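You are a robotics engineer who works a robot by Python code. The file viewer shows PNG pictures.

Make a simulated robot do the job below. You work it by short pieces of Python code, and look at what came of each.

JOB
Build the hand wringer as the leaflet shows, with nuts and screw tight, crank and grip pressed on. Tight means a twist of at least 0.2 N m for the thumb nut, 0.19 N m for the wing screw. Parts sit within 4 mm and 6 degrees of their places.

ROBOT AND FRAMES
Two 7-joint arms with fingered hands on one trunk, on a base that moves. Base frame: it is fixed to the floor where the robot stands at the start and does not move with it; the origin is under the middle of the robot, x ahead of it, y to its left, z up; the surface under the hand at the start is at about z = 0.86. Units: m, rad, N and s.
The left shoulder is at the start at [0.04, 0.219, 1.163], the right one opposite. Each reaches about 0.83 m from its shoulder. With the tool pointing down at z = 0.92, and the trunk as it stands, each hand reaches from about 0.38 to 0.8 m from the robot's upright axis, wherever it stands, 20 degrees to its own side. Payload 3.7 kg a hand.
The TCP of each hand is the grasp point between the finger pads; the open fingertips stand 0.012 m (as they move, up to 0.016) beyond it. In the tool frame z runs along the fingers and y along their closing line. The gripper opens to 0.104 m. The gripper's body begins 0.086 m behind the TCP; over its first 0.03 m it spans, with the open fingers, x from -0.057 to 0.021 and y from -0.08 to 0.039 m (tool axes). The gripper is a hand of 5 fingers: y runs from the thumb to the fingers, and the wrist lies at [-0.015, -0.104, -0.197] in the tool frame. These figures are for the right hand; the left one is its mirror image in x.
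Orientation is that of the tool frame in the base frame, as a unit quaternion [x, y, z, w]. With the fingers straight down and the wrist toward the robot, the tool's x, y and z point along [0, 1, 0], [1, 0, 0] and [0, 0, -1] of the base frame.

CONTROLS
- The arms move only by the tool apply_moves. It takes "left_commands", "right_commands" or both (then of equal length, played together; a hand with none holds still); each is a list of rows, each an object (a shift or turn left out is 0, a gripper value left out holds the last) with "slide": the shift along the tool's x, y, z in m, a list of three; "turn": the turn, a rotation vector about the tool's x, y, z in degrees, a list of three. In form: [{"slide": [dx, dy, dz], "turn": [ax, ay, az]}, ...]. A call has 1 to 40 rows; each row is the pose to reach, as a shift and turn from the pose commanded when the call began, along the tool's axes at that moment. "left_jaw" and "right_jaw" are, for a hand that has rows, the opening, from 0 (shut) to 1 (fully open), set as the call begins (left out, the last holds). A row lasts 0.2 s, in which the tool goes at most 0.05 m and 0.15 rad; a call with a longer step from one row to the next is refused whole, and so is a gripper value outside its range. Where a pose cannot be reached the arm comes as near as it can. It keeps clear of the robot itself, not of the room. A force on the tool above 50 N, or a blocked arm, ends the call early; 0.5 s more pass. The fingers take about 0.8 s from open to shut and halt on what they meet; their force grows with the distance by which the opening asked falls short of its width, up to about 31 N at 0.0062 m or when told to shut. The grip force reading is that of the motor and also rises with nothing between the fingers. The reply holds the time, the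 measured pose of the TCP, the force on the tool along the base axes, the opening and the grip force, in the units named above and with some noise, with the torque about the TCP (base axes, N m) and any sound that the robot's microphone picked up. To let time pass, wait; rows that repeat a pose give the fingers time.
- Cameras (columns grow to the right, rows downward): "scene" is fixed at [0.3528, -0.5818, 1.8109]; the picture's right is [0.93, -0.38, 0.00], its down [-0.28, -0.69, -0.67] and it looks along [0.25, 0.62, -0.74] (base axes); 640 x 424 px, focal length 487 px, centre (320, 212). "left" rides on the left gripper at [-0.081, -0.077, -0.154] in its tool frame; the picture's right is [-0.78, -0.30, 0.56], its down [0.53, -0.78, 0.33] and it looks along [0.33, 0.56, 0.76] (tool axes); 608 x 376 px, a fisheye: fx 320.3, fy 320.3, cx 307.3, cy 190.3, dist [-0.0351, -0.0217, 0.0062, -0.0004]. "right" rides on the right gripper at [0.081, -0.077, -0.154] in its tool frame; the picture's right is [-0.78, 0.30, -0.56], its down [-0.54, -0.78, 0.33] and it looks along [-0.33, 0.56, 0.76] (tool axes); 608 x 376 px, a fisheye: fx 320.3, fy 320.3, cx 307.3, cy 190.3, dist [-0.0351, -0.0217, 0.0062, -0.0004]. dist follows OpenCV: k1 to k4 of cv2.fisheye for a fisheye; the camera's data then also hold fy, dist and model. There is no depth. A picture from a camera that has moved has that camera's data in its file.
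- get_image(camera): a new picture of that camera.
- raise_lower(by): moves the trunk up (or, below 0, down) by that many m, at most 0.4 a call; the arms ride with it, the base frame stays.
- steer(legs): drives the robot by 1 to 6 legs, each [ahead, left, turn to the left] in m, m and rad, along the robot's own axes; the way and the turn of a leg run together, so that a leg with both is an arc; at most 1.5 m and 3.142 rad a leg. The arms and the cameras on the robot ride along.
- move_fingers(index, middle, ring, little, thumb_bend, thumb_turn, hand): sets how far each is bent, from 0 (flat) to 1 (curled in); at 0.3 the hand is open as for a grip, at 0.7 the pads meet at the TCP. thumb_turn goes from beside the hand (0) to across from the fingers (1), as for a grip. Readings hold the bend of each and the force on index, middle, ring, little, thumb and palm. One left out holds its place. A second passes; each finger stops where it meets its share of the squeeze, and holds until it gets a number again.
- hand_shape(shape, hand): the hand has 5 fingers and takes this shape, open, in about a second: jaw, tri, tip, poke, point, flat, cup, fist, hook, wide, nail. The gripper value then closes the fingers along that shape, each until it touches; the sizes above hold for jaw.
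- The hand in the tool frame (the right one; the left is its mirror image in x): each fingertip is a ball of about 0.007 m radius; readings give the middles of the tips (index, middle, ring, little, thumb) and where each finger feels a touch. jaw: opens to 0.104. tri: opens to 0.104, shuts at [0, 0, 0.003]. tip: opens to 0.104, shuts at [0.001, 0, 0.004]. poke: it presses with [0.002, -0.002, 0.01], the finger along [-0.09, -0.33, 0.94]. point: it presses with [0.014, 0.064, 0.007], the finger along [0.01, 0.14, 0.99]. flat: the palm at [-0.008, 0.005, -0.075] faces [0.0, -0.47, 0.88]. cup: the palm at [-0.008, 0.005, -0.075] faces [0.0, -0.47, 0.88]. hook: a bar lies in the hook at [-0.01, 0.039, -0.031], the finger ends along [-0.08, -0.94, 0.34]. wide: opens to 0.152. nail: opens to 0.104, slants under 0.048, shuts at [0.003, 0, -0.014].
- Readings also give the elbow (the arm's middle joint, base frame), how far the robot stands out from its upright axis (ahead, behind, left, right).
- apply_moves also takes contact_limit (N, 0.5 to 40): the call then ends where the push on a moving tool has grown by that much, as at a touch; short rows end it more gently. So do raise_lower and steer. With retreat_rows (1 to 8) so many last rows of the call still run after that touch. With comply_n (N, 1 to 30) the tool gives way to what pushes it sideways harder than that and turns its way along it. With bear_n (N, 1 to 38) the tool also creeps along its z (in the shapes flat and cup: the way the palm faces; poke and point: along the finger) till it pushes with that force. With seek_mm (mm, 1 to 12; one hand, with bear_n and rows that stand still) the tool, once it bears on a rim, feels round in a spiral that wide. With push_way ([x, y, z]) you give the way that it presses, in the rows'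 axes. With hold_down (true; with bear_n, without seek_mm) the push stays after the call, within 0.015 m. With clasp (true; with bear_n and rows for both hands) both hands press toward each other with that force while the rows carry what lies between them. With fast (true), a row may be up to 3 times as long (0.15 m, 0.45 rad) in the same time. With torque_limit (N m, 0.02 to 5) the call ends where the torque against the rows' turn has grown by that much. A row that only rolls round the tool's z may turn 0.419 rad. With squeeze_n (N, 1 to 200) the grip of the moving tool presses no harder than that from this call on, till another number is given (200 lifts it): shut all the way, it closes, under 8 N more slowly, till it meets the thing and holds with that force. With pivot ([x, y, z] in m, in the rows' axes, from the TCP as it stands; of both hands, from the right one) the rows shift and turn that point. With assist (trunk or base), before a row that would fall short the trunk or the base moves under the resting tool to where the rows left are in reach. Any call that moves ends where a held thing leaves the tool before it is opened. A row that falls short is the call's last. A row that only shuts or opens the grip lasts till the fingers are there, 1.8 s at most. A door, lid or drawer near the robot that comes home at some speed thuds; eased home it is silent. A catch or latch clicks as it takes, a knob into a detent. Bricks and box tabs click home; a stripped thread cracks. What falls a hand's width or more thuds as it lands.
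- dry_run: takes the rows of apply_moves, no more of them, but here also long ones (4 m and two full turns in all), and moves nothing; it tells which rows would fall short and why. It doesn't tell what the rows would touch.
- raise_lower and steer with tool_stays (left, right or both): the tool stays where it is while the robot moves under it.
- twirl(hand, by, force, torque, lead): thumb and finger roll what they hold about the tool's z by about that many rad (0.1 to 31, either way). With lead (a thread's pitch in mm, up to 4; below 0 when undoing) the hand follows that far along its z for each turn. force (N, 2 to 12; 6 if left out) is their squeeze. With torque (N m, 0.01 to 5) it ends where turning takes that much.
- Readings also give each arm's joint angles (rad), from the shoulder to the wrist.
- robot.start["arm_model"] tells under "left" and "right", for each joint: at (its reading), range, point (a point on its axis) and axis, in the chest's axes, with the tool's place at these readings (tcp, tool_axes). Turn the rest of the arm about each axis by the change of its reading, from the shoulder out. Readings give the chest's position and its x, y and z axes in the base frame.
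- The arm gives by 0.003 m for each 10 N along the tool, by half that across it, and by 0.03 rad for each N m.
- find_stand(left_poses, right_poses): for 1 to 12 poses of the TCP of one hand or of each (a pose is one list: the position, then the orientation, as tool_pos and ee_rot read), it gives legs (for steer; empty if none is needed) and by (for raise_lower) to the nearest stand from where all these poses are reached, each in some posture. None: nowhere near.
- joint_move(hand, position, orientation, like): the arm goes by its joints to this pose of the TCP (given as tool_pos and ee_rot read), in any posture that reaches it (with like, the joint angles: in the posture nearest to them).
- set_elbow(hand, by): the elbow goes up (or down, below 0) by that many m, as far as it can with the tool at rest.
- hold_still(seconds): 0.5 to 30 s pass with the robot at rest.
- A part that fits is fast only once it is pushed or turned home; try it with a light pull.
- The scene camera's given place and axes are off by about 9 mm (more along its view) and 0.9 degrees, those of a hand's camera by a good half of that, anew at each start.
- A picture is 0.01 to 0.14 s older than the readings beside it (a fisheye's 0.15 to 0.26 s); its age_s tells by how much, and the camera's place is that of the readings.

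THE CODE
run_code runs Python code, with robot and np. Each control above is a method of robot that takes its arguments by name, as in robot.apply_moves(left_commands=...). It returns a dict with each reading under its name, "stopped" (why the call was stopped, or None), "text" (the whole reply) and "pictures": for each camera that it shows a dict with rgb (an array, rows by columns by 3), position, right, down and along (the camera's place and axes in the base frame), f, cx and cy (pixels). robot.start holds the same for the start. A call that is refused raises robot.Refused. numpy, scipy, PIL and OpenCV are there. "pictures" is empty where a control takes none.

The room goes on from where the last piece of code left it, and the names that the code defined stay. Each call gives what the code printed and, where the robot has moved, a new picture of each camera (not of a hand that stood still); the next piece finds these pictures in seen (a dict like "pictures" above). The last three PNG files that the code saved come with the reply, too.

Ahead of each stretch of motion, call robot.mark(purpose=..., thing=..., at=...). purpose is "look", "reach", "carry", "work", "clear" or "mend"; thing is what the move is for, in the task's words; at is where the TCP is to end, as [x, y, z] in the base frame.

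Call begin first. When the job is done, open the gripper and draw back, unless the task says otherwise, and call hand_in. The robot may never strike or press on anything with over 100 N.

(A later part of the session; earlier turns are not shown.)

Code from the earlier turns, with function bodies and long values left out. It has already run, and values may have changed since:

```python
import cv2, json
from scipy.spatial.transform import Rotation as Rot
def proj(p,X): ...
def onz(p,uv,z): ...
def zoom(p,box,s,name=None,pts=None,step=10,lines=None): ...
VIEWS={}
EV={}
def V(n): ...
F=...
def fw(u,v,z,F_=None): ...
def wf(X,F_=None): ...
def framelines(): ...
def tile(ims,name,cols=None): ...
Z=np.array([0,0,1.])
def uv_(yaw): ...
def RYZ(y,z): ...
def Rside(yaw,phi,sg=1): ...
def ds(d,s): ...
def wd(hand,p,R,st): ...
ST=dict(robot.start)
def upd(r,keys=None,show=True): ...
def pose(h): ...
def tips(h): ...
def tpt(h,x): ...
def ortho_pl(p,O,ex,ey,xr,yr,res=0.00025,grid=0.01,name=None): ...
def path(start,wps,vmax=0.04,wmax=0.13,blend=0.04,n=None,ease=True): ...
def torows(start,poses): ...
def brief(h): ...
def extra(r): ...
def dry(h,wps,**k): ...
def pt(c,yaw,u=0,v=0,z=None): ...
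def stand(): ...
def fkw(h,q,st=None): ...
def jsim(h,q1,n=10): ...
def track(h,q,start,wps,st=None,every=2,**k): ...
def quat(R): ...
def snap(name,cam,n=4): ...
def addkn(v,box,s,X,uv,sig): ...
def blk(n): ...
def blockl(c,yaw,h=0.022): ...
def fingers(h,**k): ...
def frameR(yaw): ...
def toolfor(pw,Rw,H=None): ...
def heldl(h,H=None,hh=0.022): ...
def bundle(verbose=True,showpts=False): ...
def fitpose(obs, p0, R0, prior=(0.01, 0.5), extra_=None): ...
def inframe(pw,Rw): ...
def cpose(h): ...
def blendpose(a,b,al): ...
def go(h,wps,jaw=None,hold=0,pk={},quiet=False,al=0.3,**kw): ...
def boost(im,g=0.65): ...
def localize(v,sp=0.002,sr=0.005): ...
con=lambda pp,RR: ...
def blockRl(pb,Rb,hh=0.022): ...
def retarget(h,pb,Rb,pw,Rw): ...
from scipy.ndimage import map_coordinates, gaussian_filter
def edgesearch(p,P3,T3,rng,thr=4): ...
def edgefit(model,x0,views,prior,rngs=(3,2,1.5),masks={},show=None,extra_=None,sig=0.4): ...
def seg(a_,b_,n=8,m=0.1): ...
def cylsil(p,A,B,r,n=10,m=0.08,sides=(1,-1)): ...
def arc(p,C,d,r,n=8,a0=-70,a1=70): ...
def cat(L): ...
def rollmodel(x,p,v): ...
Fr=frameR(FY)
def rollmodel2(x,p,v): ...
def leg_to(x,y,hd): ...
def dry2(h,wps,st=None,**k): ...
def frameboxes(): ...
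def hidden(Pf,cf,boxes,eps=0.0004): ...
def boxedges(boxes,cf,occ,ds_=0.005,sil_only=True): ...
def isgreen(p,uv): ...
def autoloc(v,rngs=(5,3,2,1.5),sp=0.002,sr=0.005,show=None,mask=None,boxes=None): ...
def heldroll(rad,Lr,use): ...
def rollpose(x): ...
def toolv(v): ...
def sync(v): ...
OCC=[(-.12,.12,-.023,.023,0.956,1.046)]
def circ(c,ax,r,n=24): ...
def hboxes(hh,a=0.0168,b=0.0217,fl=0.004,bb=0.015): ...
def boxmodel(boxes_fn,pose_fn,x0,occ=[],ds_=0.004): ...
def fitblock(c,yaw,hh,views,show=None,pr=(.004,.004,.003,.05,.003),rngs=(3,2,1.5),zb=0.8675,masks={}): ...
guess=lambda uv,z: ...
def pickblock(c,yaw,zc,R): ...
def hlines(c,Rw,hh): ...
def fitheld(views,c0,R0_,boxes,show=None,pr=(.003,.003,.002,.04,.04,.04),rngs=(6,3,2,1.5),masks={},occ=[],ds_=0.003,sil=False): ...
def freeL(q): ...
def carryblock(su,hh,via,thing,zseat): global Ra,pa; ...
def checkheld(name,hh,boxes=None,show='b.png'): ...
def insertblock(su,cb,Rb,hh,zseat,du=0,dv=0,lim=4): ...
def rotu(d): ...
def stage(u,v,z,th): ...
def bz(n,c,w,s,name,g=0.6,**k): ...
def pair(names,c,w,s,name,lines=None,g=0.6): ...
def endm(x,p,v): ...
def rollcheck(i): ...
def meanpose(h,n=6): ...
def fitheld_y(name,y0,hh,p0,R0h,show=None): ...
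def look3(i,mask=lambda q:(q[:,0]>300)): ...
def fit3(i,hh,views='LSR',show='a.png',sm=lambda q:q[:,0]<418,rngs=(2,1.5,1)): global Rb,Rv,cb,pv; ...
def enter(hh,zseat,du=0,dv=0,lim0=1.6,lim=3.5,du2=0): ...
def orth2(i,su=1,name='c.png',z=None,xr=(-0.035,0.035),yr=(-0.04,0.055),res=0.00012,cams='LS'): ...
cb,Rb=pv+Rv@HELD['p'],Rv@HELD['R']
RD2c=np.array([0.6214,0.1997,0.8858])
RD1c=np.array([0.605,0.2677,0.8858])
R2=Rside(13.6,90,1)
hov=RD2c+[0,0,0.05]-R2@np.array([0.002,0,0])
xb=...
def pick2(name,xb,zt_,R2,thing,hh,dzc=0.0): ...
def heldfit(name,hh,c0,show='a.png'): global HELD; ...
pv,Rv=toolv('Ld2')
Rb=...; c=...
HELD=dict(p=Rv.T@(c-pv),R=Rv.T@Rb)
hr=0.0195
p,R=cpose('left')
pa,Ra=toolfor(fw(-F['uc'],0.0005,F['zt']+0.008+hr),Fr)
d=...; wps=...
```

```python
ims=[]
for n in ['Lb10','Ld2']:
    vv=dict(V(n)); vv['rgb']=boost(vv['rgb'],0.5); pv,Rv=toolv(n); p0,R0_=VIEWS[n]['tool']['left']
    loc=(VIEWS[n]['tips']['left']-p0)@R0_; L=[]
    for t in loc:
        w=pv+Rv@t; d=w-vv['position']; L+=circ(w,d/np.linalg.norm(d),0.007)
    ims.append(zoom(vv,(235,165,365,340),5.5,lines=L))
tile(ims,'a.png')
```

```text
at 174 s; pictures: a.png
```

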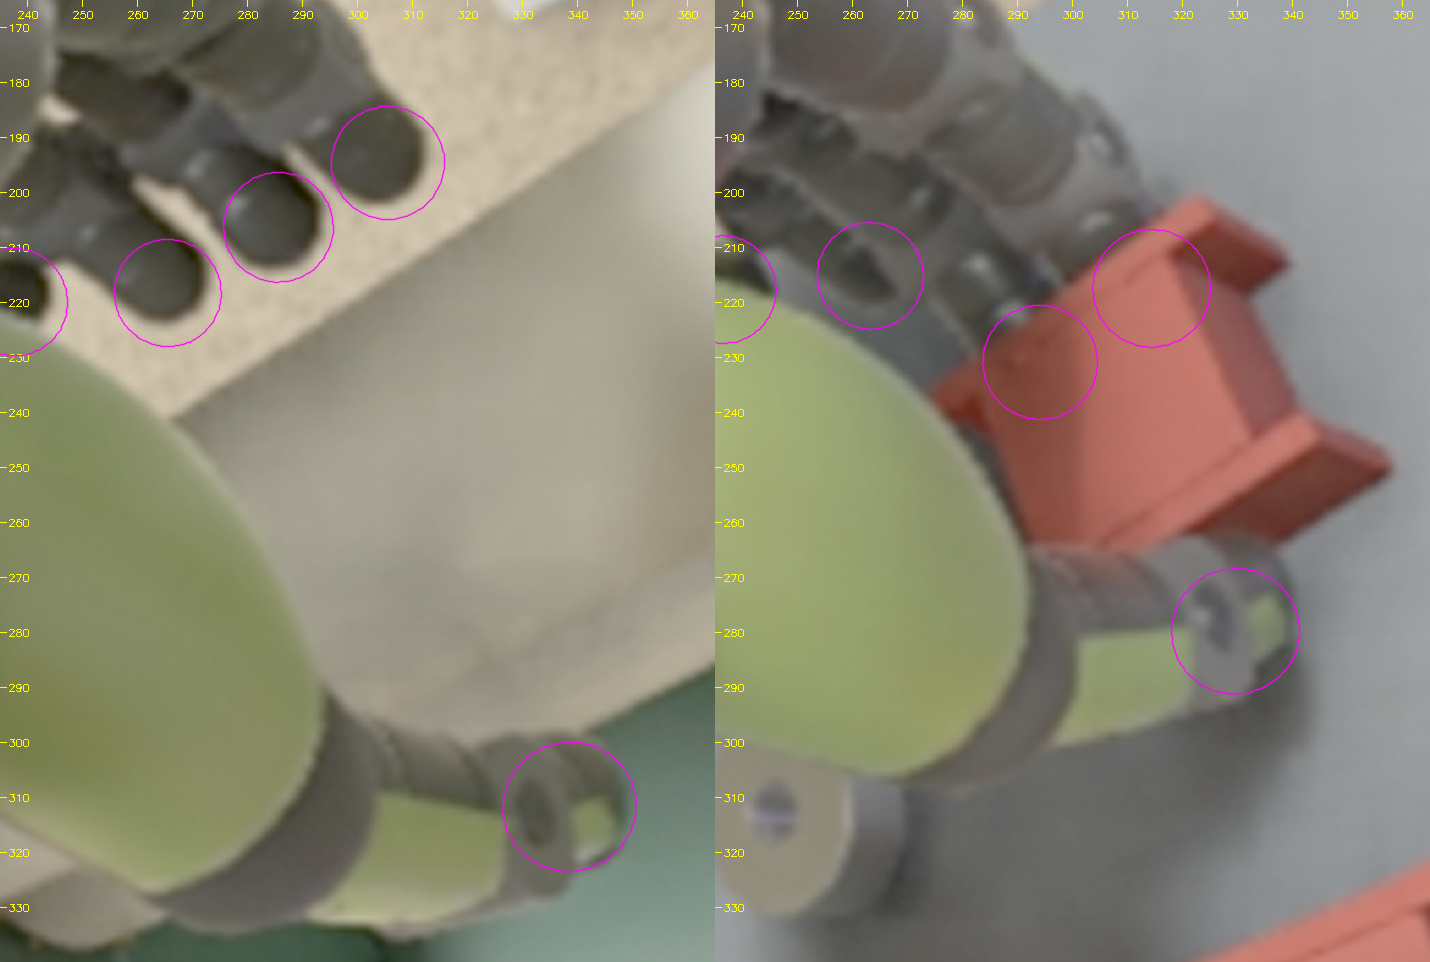

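```python
robot.mark(purpose='carry',thing='first red block into left slot',at=[float(t) for t in toolfor(fw(-F['uc'],0,1.053+hr),Fr)[0]])
r=go('left',wps,pk=dict(blend=0.04,vmax=0.04),hold=1)
print(ST['left_fingertips'])
look3('d3',mask=lambda q:(q[:,0]>300)|(q[:,1]<130))
def fit3(i,hh,views='LSR',show='a.png',sm=lambda q:q[:,0]>-1,rm=lambda q:q[:,0]>-1,rngs=(2,1.5,1),search=True):
    global cb,Rb,pv,Rv,HELD
    pv,Rv=toolv('L'+i); cb,Rb=pv+Rv@HELD['p'],Rv@HELD['R']; inframe(cb,Rb)
    if search:   # coarse search in the hand picture for a shift along tool y,z
        vv=V('L'+i); Pf,Tf=boxedges(hboxes(hh),(vv['position']-cb)@Rb,[],0.003,sil_only=False)
        g_=vv['rgb'].astype(float); G=np.sqrt(sum(cv2.Sobel(g_[...,k],cv2.CV_64F,1,0)**2+cv2.Sobel(g_[...,k],cv2.CV_64F,0,1)**2 for k in range(3)))
        best=(-1,)
        for dy in np.arange(-0.005,0.0051,0.0005):
            for dx in np.arange(-0.004,0.0041,0.0005):
                q=proj(vv,cb+Rv@np.array([dx,dy,0])+Pf@Rb.T); k=freeL(q)
                s_=np.minimum(map_coordinates(G,[q[k,1],q[k,0]],order=1),120).mean()
                if s_>best[0]: best=(s_,dx,dy)
        print('coarse',np.round(best,4)); cb=cb+Rv@np.array([best[1],best[2],0])
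    c_=wf(cb); occ_=[(b_[0]-c_[0],b_[1]-c_[0],b_[2]-c_[1],b_[3]-c_[1],b_[4]-c_[2],b_[5]-c_[2]) for b_ in frameboxes()+OCC]
    cb,Rb=fitheld([v+i for v in views],cb,Rb,hboxes(hh),show,masks={'L'+i:freeL,'S'+i:sm,'R'+i:rm},pr=(.0015,.0015,.002,.02,.02,.02),rngs=rngs,occ=occ_); inframe(cb,Rb); print(np.round(Rv.T@(cb-pv)*1000,1),'bottom',round(cb[2]-hh,4))
    HELD=dict(p=Rv.T@(cb-pv),R=Rv.T@Rb)
fit3('d3',hr,'L')
Ls=hlines(cb,Rb,hr)+framelines()
pair(['Rd3','Sd3'],cb-[0,0,0.01],22,15,'b.png',lines=Ls)
orth2('d3',-1)
```

```text
>> left_touch: [[-0.0059, 0.0164, 0.0051], [0.0113, 0.0164, 0.0052], -, -, [0.001, -0.0172, 0.0035]] | left joints allow a turn about the tool's z of: [2.793, -3.316]
left t 177.8 p [0.5786, 0.0285, 1.1152] F [0.2, 0.6, -1.1] M [0.03, 0.06, 0.04] w 0.0283 ff [6.1, 4.8, 0.1, 0.0, 10.9, 0.1] q [1.904, 1.292, -1.449, 1.991, 1.983, -1.286, -0.187]
  err mm [-0.3 -3.5 -1.2] deg [-0.21 -0.01 -0.51]
[[-0.0064, 0.0199, 0.0054], [0.0113, 0.0208, 0.0049], [0.0291, 0.0435, 0.0003], [0.0426, 0.0448, -0.0137], [0.0007, -0.0225, 0.0047]]
Ld3 n 153 EV mm [-0.6  0.1 -4. ] deg [-0.12 -0.08 -0.1 ] med px 0.27
Rd3 n 114 EV mm [-2.6  0.3 -0.2] deg [ 0.02 -0.02 -0.03] med px 0.13
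Sd3 n 129 EV mm [ 2.8 -3.1 -5.3] deg [0.27 0.05 0.13] med px 0.16
  in frame mm [-137.8   -1.  1118.6] rot u,v,z deg [-0.1 -0.4 -0.6]
coarse [112.0003   0.0015  -0.005 ]
n {'Ld3': 51} med res px 0.15
  in frame mm [-142.2    0.6 1119.5] rot u,v,z deg [ 1.5 -0.8 -4.9]
[ 1.3  0.1 -6.9] bottom 1.1
at 178 s; pictures: scene, left, a.png, b.png, c.png
```

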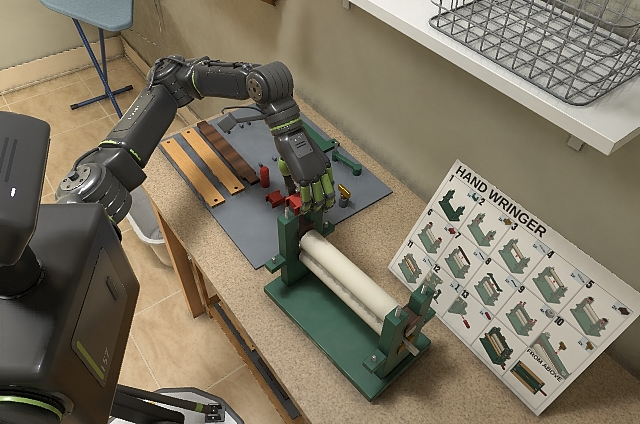

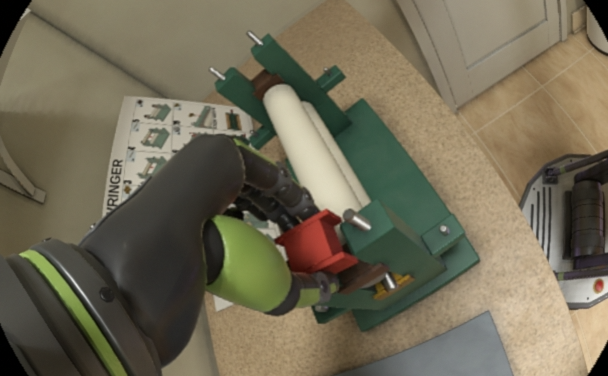

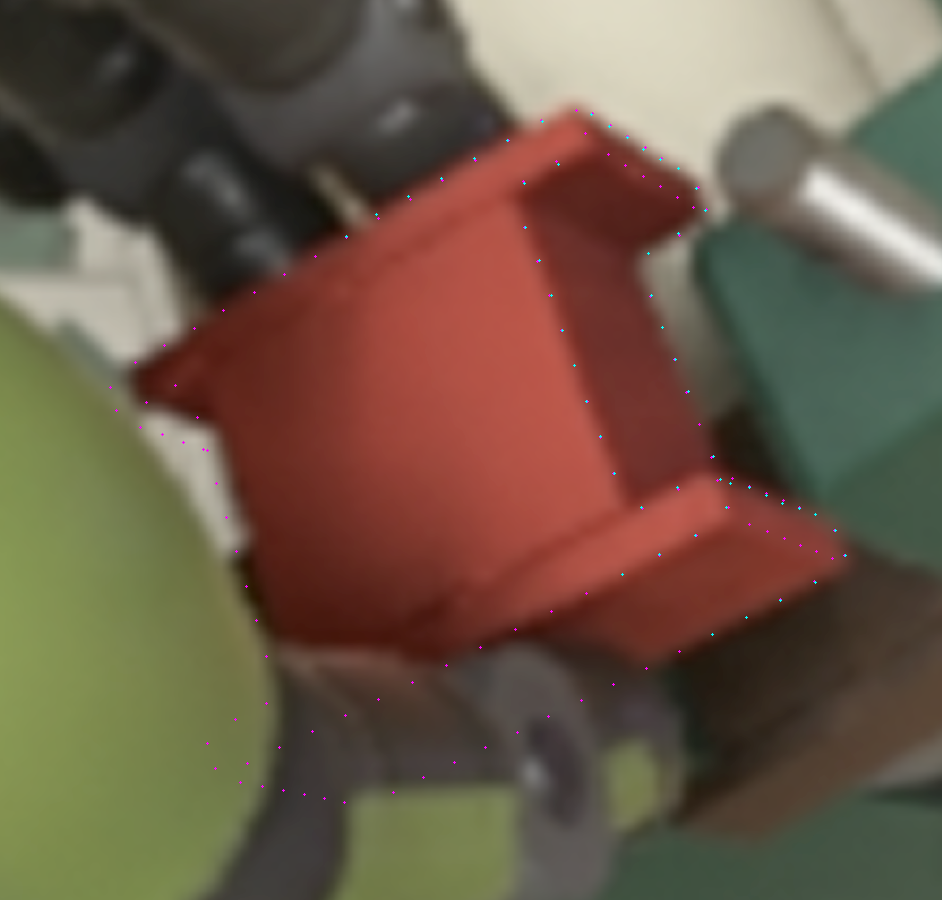

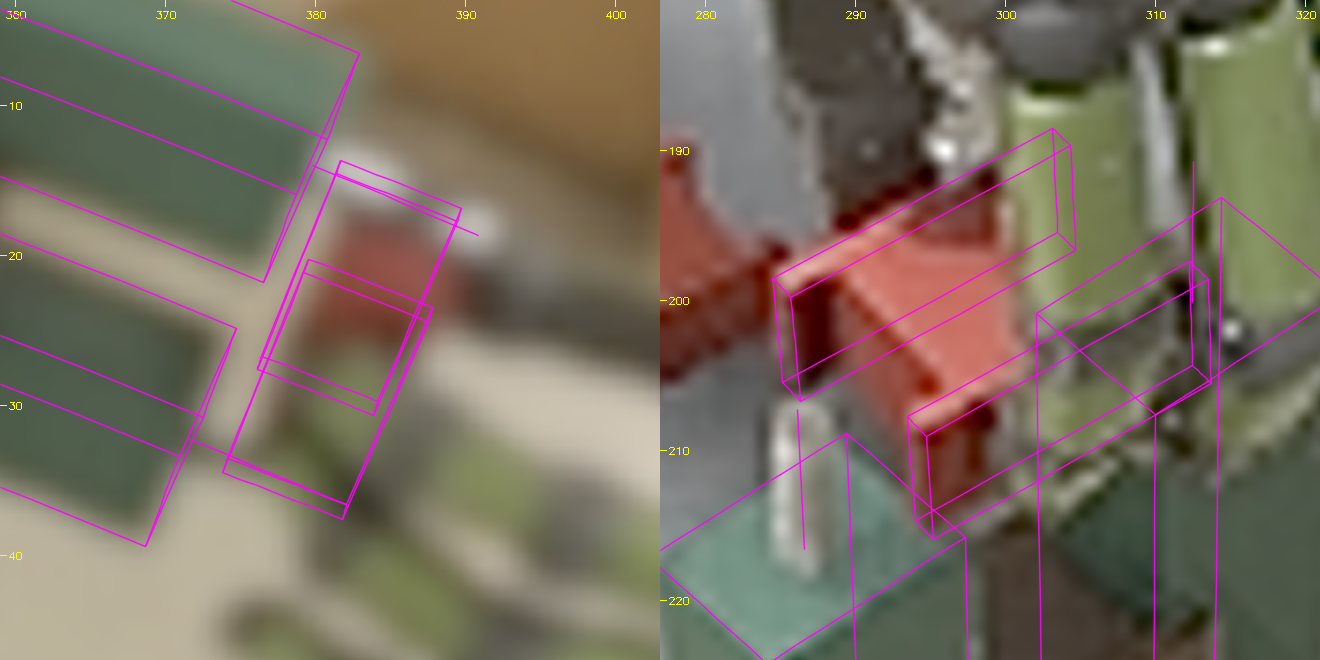

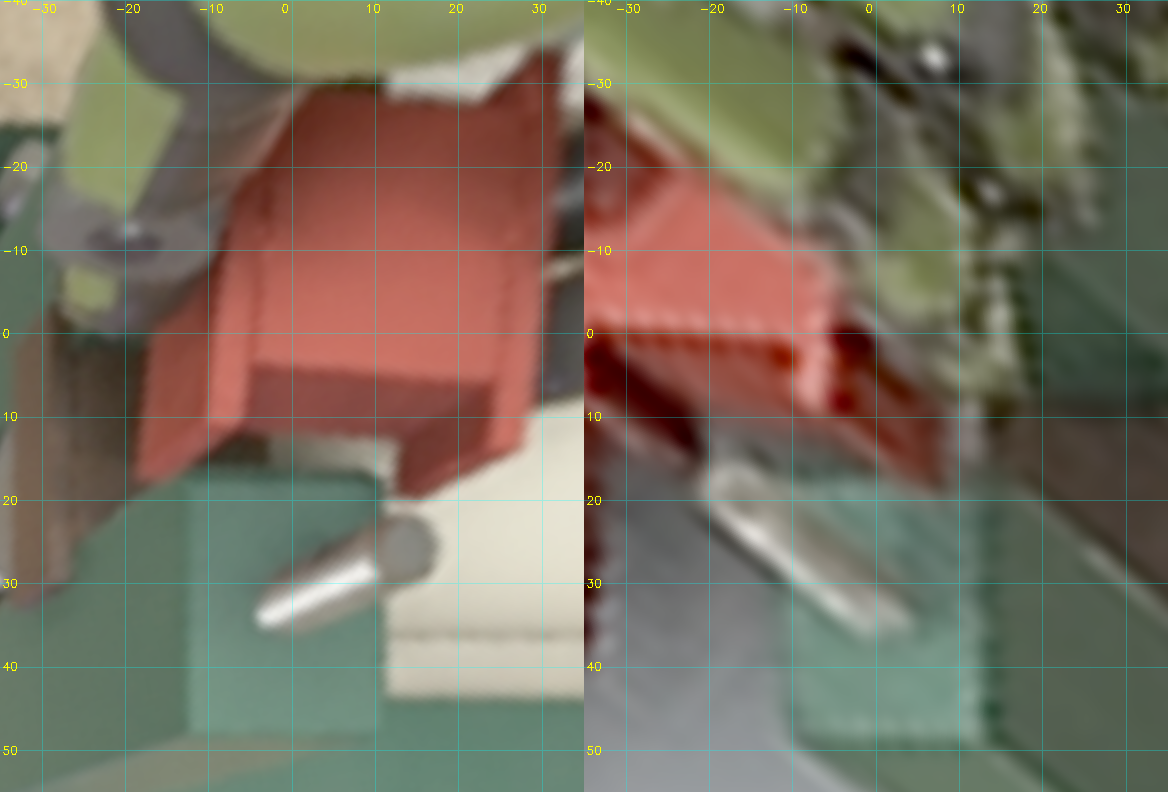

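```python
pt_,Rt_=retarget('left',cb,Rb,fw(-F['uc']+0.0004,0.0012,cb[2]-0.003),Fr)
r=go('left',[(pt_,Rt_)],hold=1,al=0)
look3('d4',mask=lambda q:(q[:,0]>300)|(q[:,1]<130)); fit3('d4',hr,'LS',sm=lambda q:(q[:,0]<300))
Ls=hlines(cb,Rb,hr)+framelines()
pair(['Rd4','Sd4'],cb-[0,0,0.01],22,15,'b.png',lines=Ls)
orth2('d4',-1)
```

```text
>> left_touch: [[-0.0059, 0.0161, 0.0051], [0.0115, 0.0162, 0.0054], -, -, [0.0012, -0.0169, 0.0036]] | left joints allow a turn about the tool's z of: [2.793, -3.316]
left t 178.4 p [0.579, 0.027, 1.1113] F [0.2, -0.2, -0.2] M [-0.03, -0.02, -0.04] w 0.0283 ff [6.1, 5.0, 0.0, 0.1, 10.9, 0.0] q [1.904, 1.292, -1.457, 2.005, 1.944, -1.283, -0.077]
  err mm [-1.1 -1.5 -1.7] deg [-0.4   0.27 -0.2 ]
Ld4 n 152 EV mm [ 0.4  3.9 -2.7] deg [ 0.11 -0.92 -2.25] med px 0.27
Rd4 n 116 EV mm [-3.2  0.3 -0.3] deg [ 0.07 -0.   -0.07] med px 0.16
Sd4 n 133 EV mm [ 2.7 -2.6 -5.6] deg [0.24 0.03 0.14] med px 0.17
  in frame mm [-142.3    0.6 1117.3] rot u,v,z deg [ 0.6 -0.1 -2. ]
coarse [116.0809  -0.0005   0.0005]
n {'Ld4': 53, 'Sd4': 56} med res px 0.22
  in frame mm [-141.6    1.1 1116. ] rot u,v,z deg [ 0.3 -0.3 -2.2]
[ 1.9  0.8 -5.7] bottom 1.0965
at 178 s; pictures: scene, left, a.png, b.png, c.png
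```

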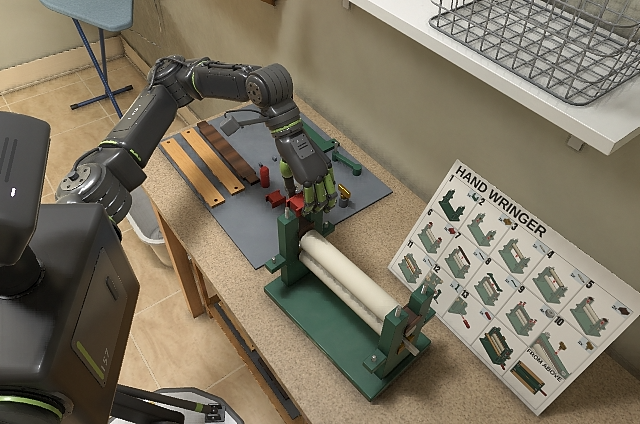

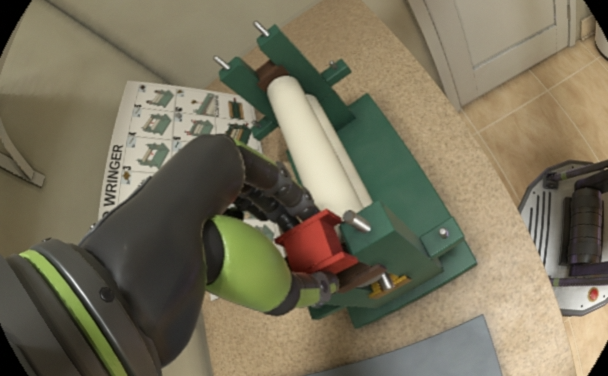

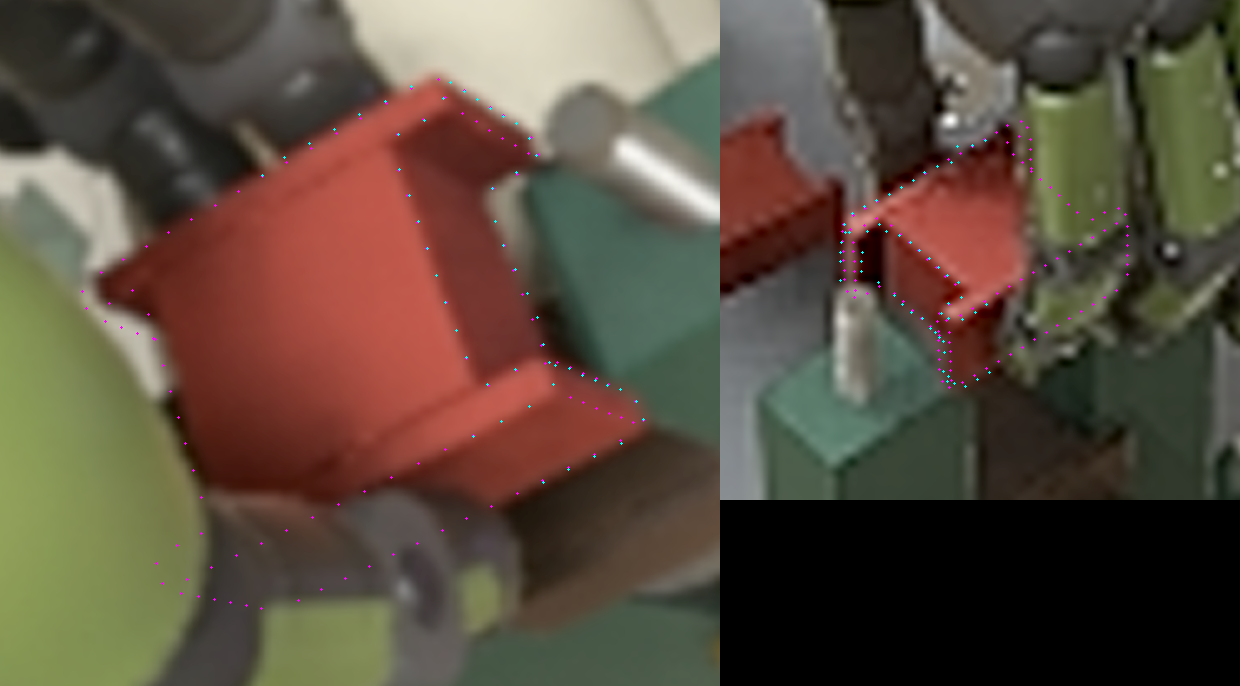

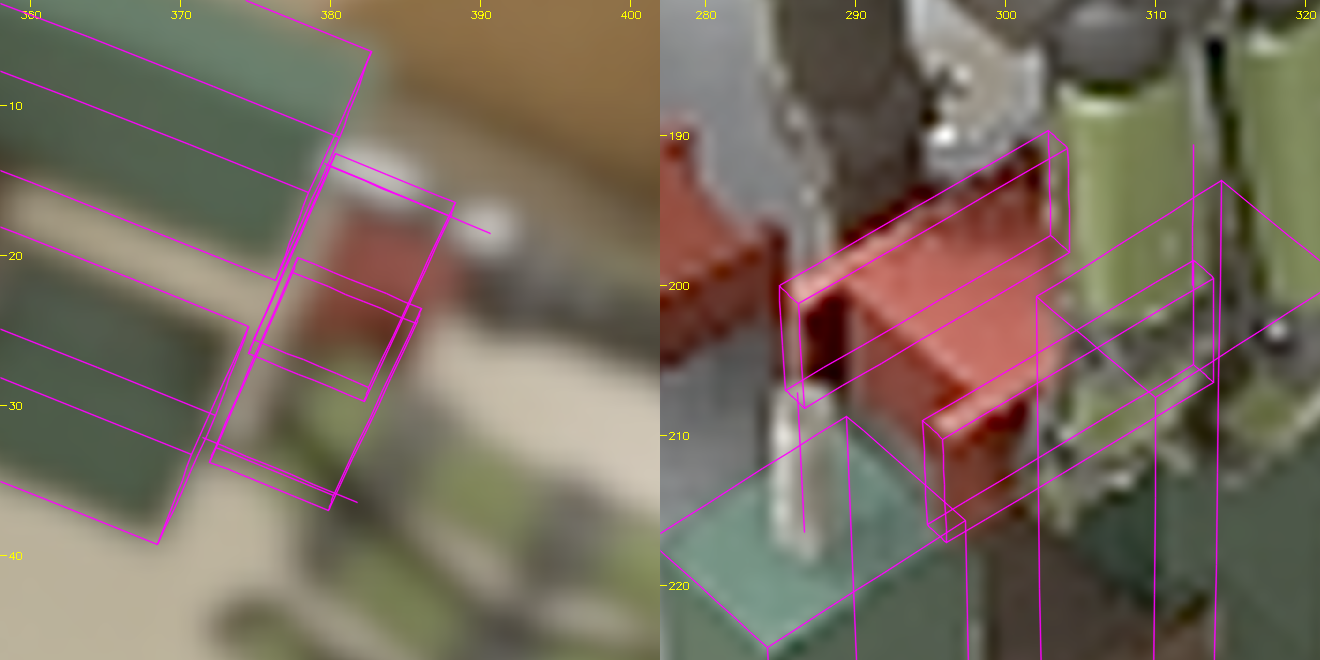

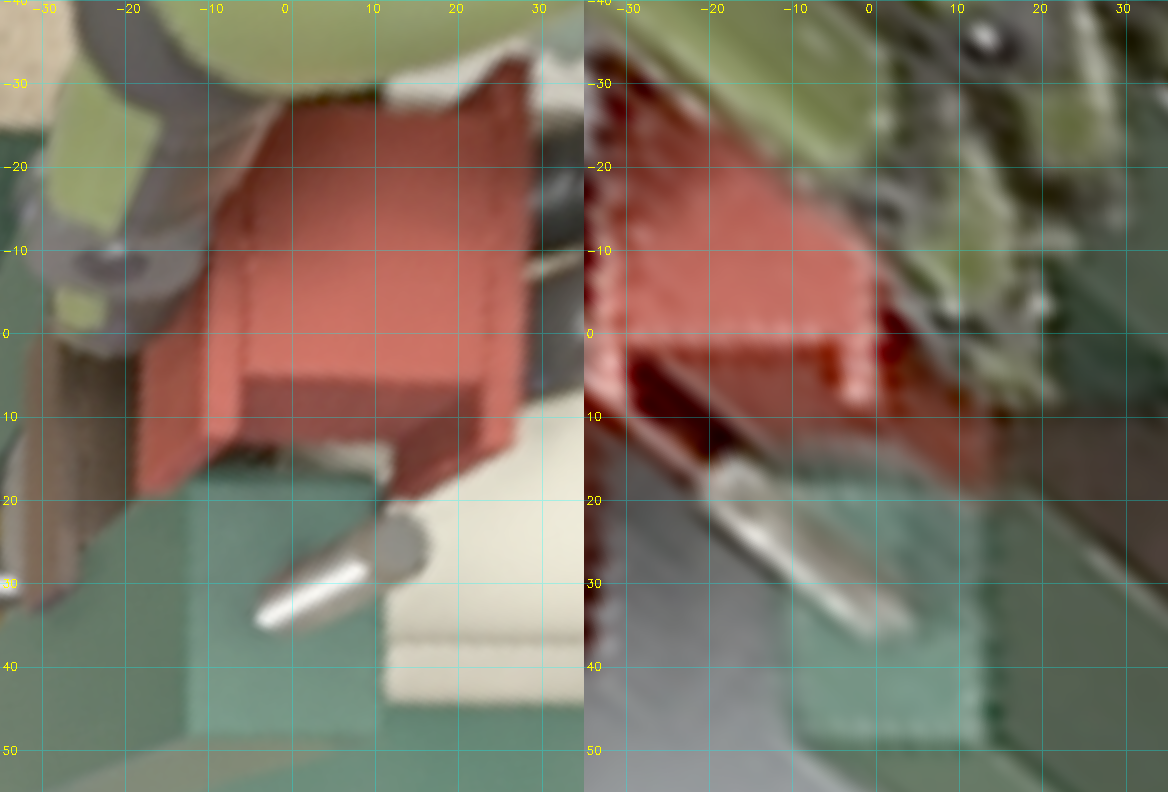

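```python
upd(robot.hold_still(seconds=0.5))
EV.pop('Ld4',None)
look3('d4',mask=lambda q:(q[:,0]>300)|(q[:,1]<130)); fit3('d4',hr,'LS',sm=lambda q:(q[:,0]<300))
Ls=hlines(cb,Rb,hr)+framelines()
pair(['Rd4','Sd4'],cb-[0,0,0.01],22,15,'b.png',lines=Ls)
orth2('d4',-1)
```

```text
Ld4 n 148 EV mm [ 0.7  0.1 -2.8] deg [-0.02 -0.25 -0.16] med px 0.29
Rd4 n 112 EV mm [-2.7  0.4 -0.3] deg [ 0.07  0.02 -0.05] med px 0.15
Sd4 n 129 EV mm [ 2.6 -3.1 -5. ] deg [0.26 0.04 0.13] med px 0.16
  in frame mm [-141.2    1.3 1115.3] rot u,v,z deg [-0.3 -0.2 -0.1]
coarse [115.5332  -0.0005   0.0005]
n {'Ld4': 52, 'Sd4': 50} med res px 0.2
  in frame mm [-141.8    0.8 1116.5] rot u,v,z deg [-0.1 -0.  -0. ]
[ 1.4  0.1 -6.9] bottom 1.097
at 179 s; pictures: scene, a.png, b.png, c.png
```

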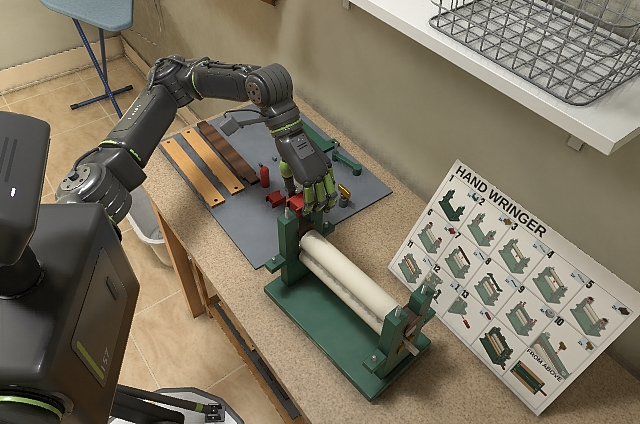

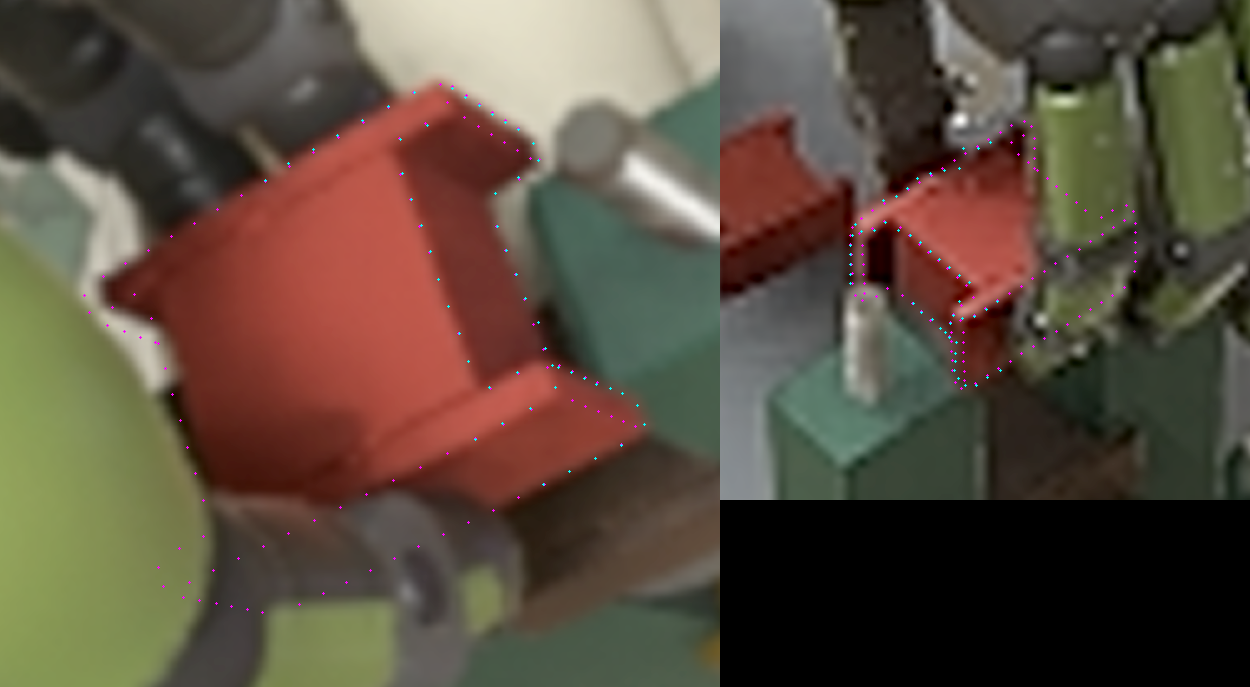

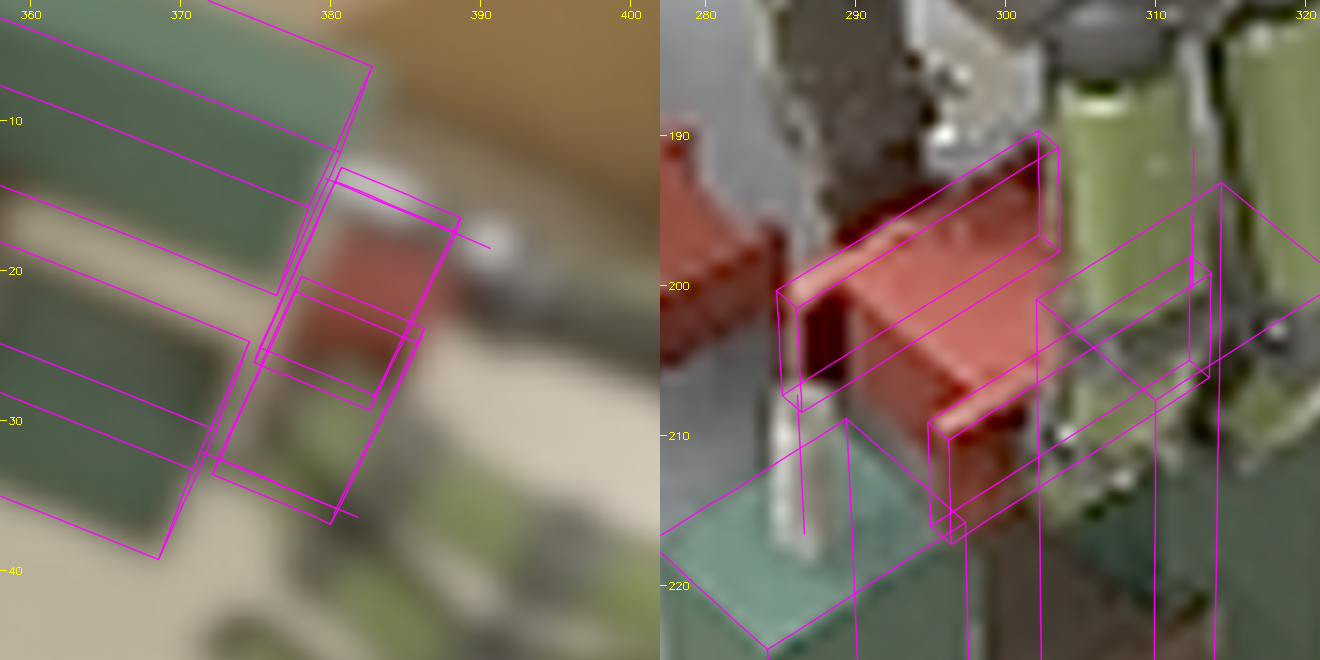

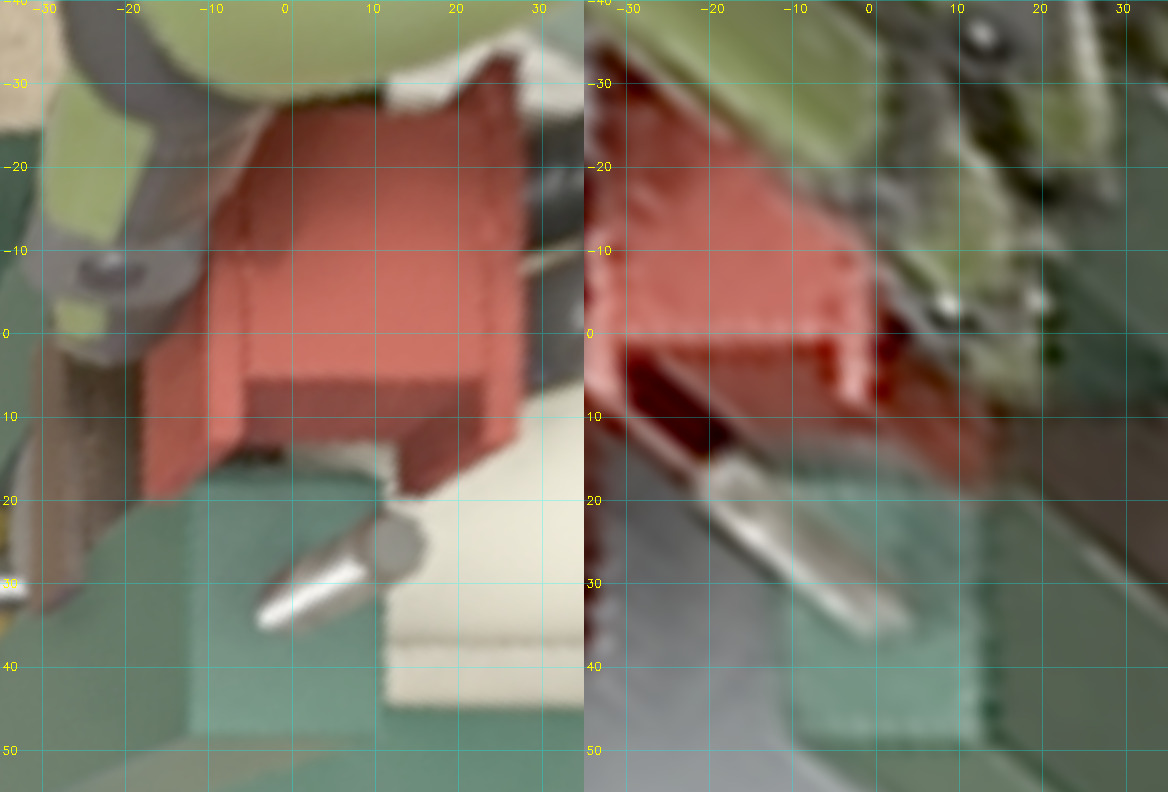

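```python
r=enter(hr,1.053,du=0.0014,dv=-0.0005,lim0=2.0)
```

```text
>> left_touch: [[-0.006, 0.0161, 0.005], [0.0104, 0.0157, 0.0055], -, -, [0.001, -0.017, 0.0039]] | left joints allow a turn about the tool's z of: [2.793, -3.142]
STOPPED: stopped in row 10 (left hand): the force on the tool changed by as much as was asked; the commanded pose now lies on the row's line, as far along as the tool got
  >> left_touch: [[-0.0061, 0.0161, 0.005], [0.0106, 0.0165, 0.0039], -, -, [0.0004, -0.0174, 0.003]] | left joints allow a turn about the tool's z of: [2.967, -3.142] | stopped in row 10 (left hand): the force on the tool changed by as much as was asked; the commanded pose now lies on the row's line, as far along as the tool got
left t 182.9 p [0.5796, 0.027, 1.0679] F [-0.2, -1.1, 0.6] M [0.0, 0.01, 0.03] w 0.0283 ff [6.6, 5.2, 0.0, 0.0, 10.8, 0.0] q [1.81, 1.33, -1.489, 2.063, 1.876, -1.18, -0.098]
  err mm [-0.5 -0.   0.9] deg [-0.27  0.18 -0.2 ]
block bottom z 1.0534 F [ 1.  -0.5  0.6] tcp [-139.3   -0.4 1067.9]
at 183 s; pictures: scene, left
```

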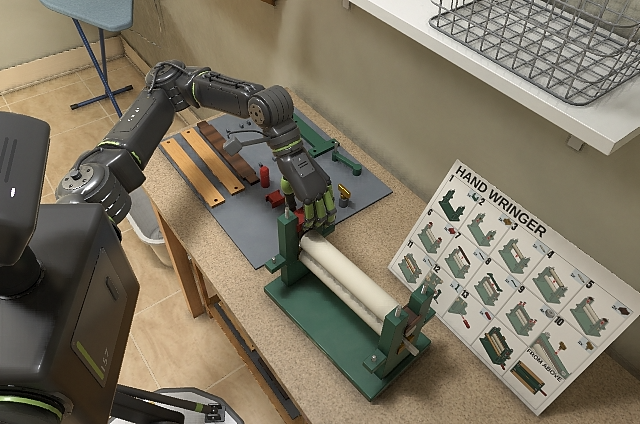

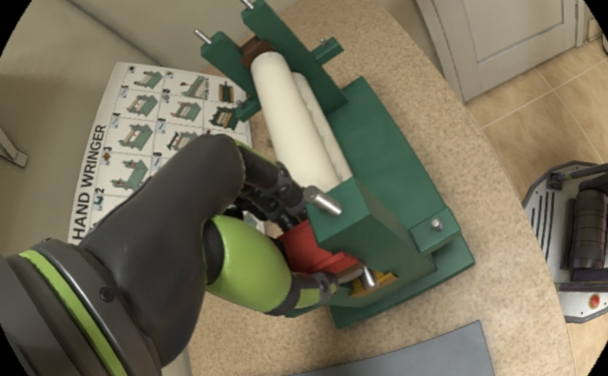

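```python
vv=dict(V('Sd1')); vv['rgb']=boost(vv['rgb'],0.7); pv,Rv=toolv('Ld1')
im1=ortho_pl(vv,pv,Rv[:,1],Rv[:,2],(-0.11,0.07),(-0.14,0.03),0.0003,0.01)
vv=dict(V('Sd4')); vv['rgb']=boost(vv['rgb'],0.7)
im2=zoom(vv,(245,155,295,212),10)
tile([im1,im2],'a.png')
```

```text
at 183 s; pictures: a.png
```

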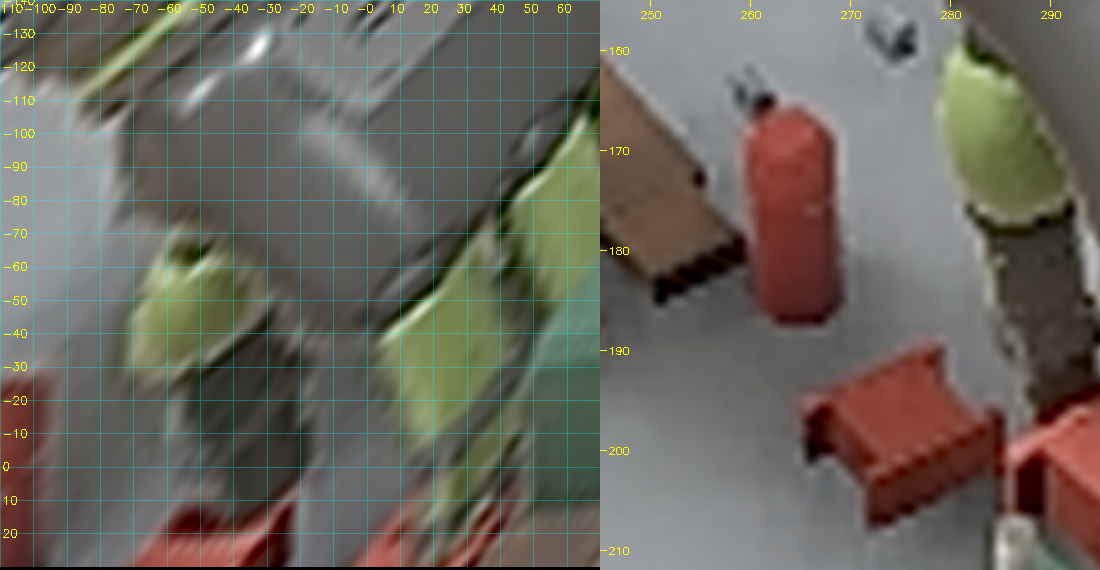

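```python
sv=V('Sd1')
gb=onz(sv,(264.7,184.2),0.868); print(gb)
xb1=fitblock(RD1c,13.6,0.0195,['Sd1','Ld1'],show='b.png',pr=(.005,.005,.002,.08,.001),rngs=(3,2,1.5))
uu,vv_=uv_(13.6); print('grip rel block u,v',(gb-xb1[:3])@uu,(gb-xb1[:3])@vv_)
def gripm(x,p,v):
    A=np.array([x[0],x[1],0.868]); B=A+[0,0,x[3]]
    return cat(cylsil(p,A,B-[0,0,0.006],x[2],8)+[arc(p,A,Z,x[2])])
print([ (k,np.round(proj(V(k),gb[None]+[0,0,0.03])[0])) for k in VIEWS if k[0]=='L' and 0<proj(V(k),gb[None]+[0,0,0.03])[0][0]<608 and 0<proj(V(k),gb[None]+[0,0,0.03])[0][1]<376])
xg=edgefit(gripm,[gb[0],gb[1],0.011,0.058],['Sd1'],(.004,.004,.002,.001),rngs=(1.5,1),show='a.png'); print(xg)
```

```text
[0.5981 0.3353 0.868 ]
n {'Sd1': 48, 'Ld1': 48} med res px 0.15
[605.4 266.4 887.6] yaw 13.2 h 18.1
grip rel block u,v -0.0687671165754577 0.009070994823167962
[('L0', array([376., 154.])), ('L2', array([377., 155.])), ('L3', array([377., 155.])), ('L4', array([381., 349.])), ('L5', array([350., 361.])), ('L10', array([556., 225.])), ('L11', array([556., 229.])), ('L12', array([577., 179.])), ('L13', array([215., 358.])), ('L14', array([178., 330.])), ('L15', array([161., 328.])), ('L17', array([219., 352.])), ('L18', array([167., 337.])), ('L19', array([285., 371.])), ('Lb10', array([151., 309.])), ('Lb11', array([152., 308.])), ('Lb12', array([152., 308.])), ('Lb13', array([153., 309.]))]
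n {'Sd1': 22} med res px 0.2
[0.5977 0.334  0.0116 0.058 ]
at 183 s; pictures: b.png, a.png
```

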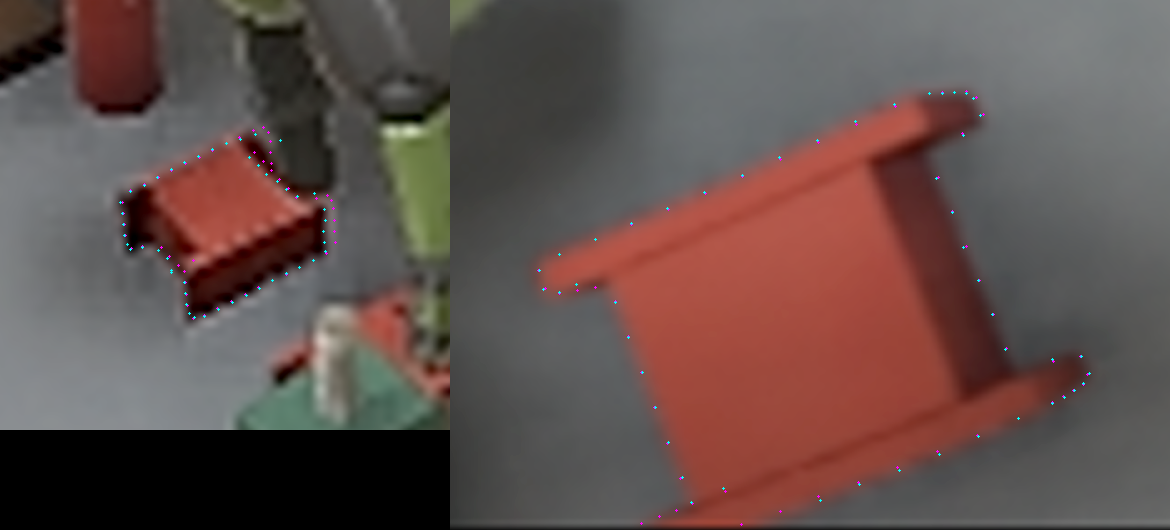

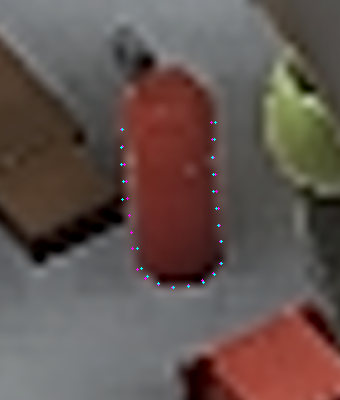

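```python
p,R=cpose('left')
robot.mark(purpose='clear',thing='first red block',at=[float(t) for t in p+[0,0,0.085]])
r=go('left',[(p,R)],jaw=0.42,hold=1,al=0,quiet=True); print(ST['left_finger forces'])
uu,vv_=uv_(13.3); R2=Rot.from_rotvec(vv_*np.radians(5)).as_matrix()@Rside(13.3,90,1)
hov=np.array([xb1[0],xb1[1],0.8835+0.055])-R2@np.array([0.002,0,0])
for via in [[(0.62,0.14,1.16),(0.63,0.24,1.06)],[(0.66,0.14,1.16),(0.68,0.25,1.06)]]:
    wps=[(p+[0,0,0.09],R)]+[(np.array(w),R2) for w in via]+[(hov+[0,0,0.04],R2),(hov,R2)]
    d=dry2('left',wps+[(hov-[0,0,0.055],R2)],blend=0.04,vmax=0.045); print(d)
    if 'every' in d: break
if 'every' in d:
    robot.mark(purpose='reach',thing='second red block',at=[float(t) for t in hov-[0,0,0.055]])
    r=go('left',wps,pk=dict(blend=0.04,vmax=0.045),hold=2)
    snap('Le1','left')
    xb=fitblock(xb1[:3],13.3,0.019,['Le1'],show='a.png',pr=(.005,.005,.002,.08,.001),rngs=(5,4,2,1.5),masks={'Le1':freeL})
```

```text
>> left_mean force: [0.0, -0.51, 0.34] | right_mean force: [0.09, -0.03, 0.04] | left joints allow a turn about the tool's z of: [2.967, -3.142]
[0.0, 0.0, 0.0, 0.1, 0.1, 0.2]
every row is in reach
  >> left_mean force: [0.18, 0.14, -0.03] | right_mean force: [-0.35, 0.18, -0.05] | left joints allow a turn about the tool's z of: [2.269, -3.491]
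left t 188.1 p [0.6041, 0.2671, 0.9423] F [-0.6, -0.2, -0.7] M [0.0, -0.04, 0.0] w 0.0451 ff [0.0, 0.0, 0.0, 0.0, 0.1, 0.0] q [1.62, 1.724, -1.67, 1.709, 2.047, -1.234, -1.093]
  err mm [0.6 1.2 3.8] deg [-0.15 -0.02  0.04]
n {'Le1': 47} med res px 0.26
[605.6 265.3 886.4] yaw 13.2 h 19.5
at 188 s; pictures: scene, left, a.png
```

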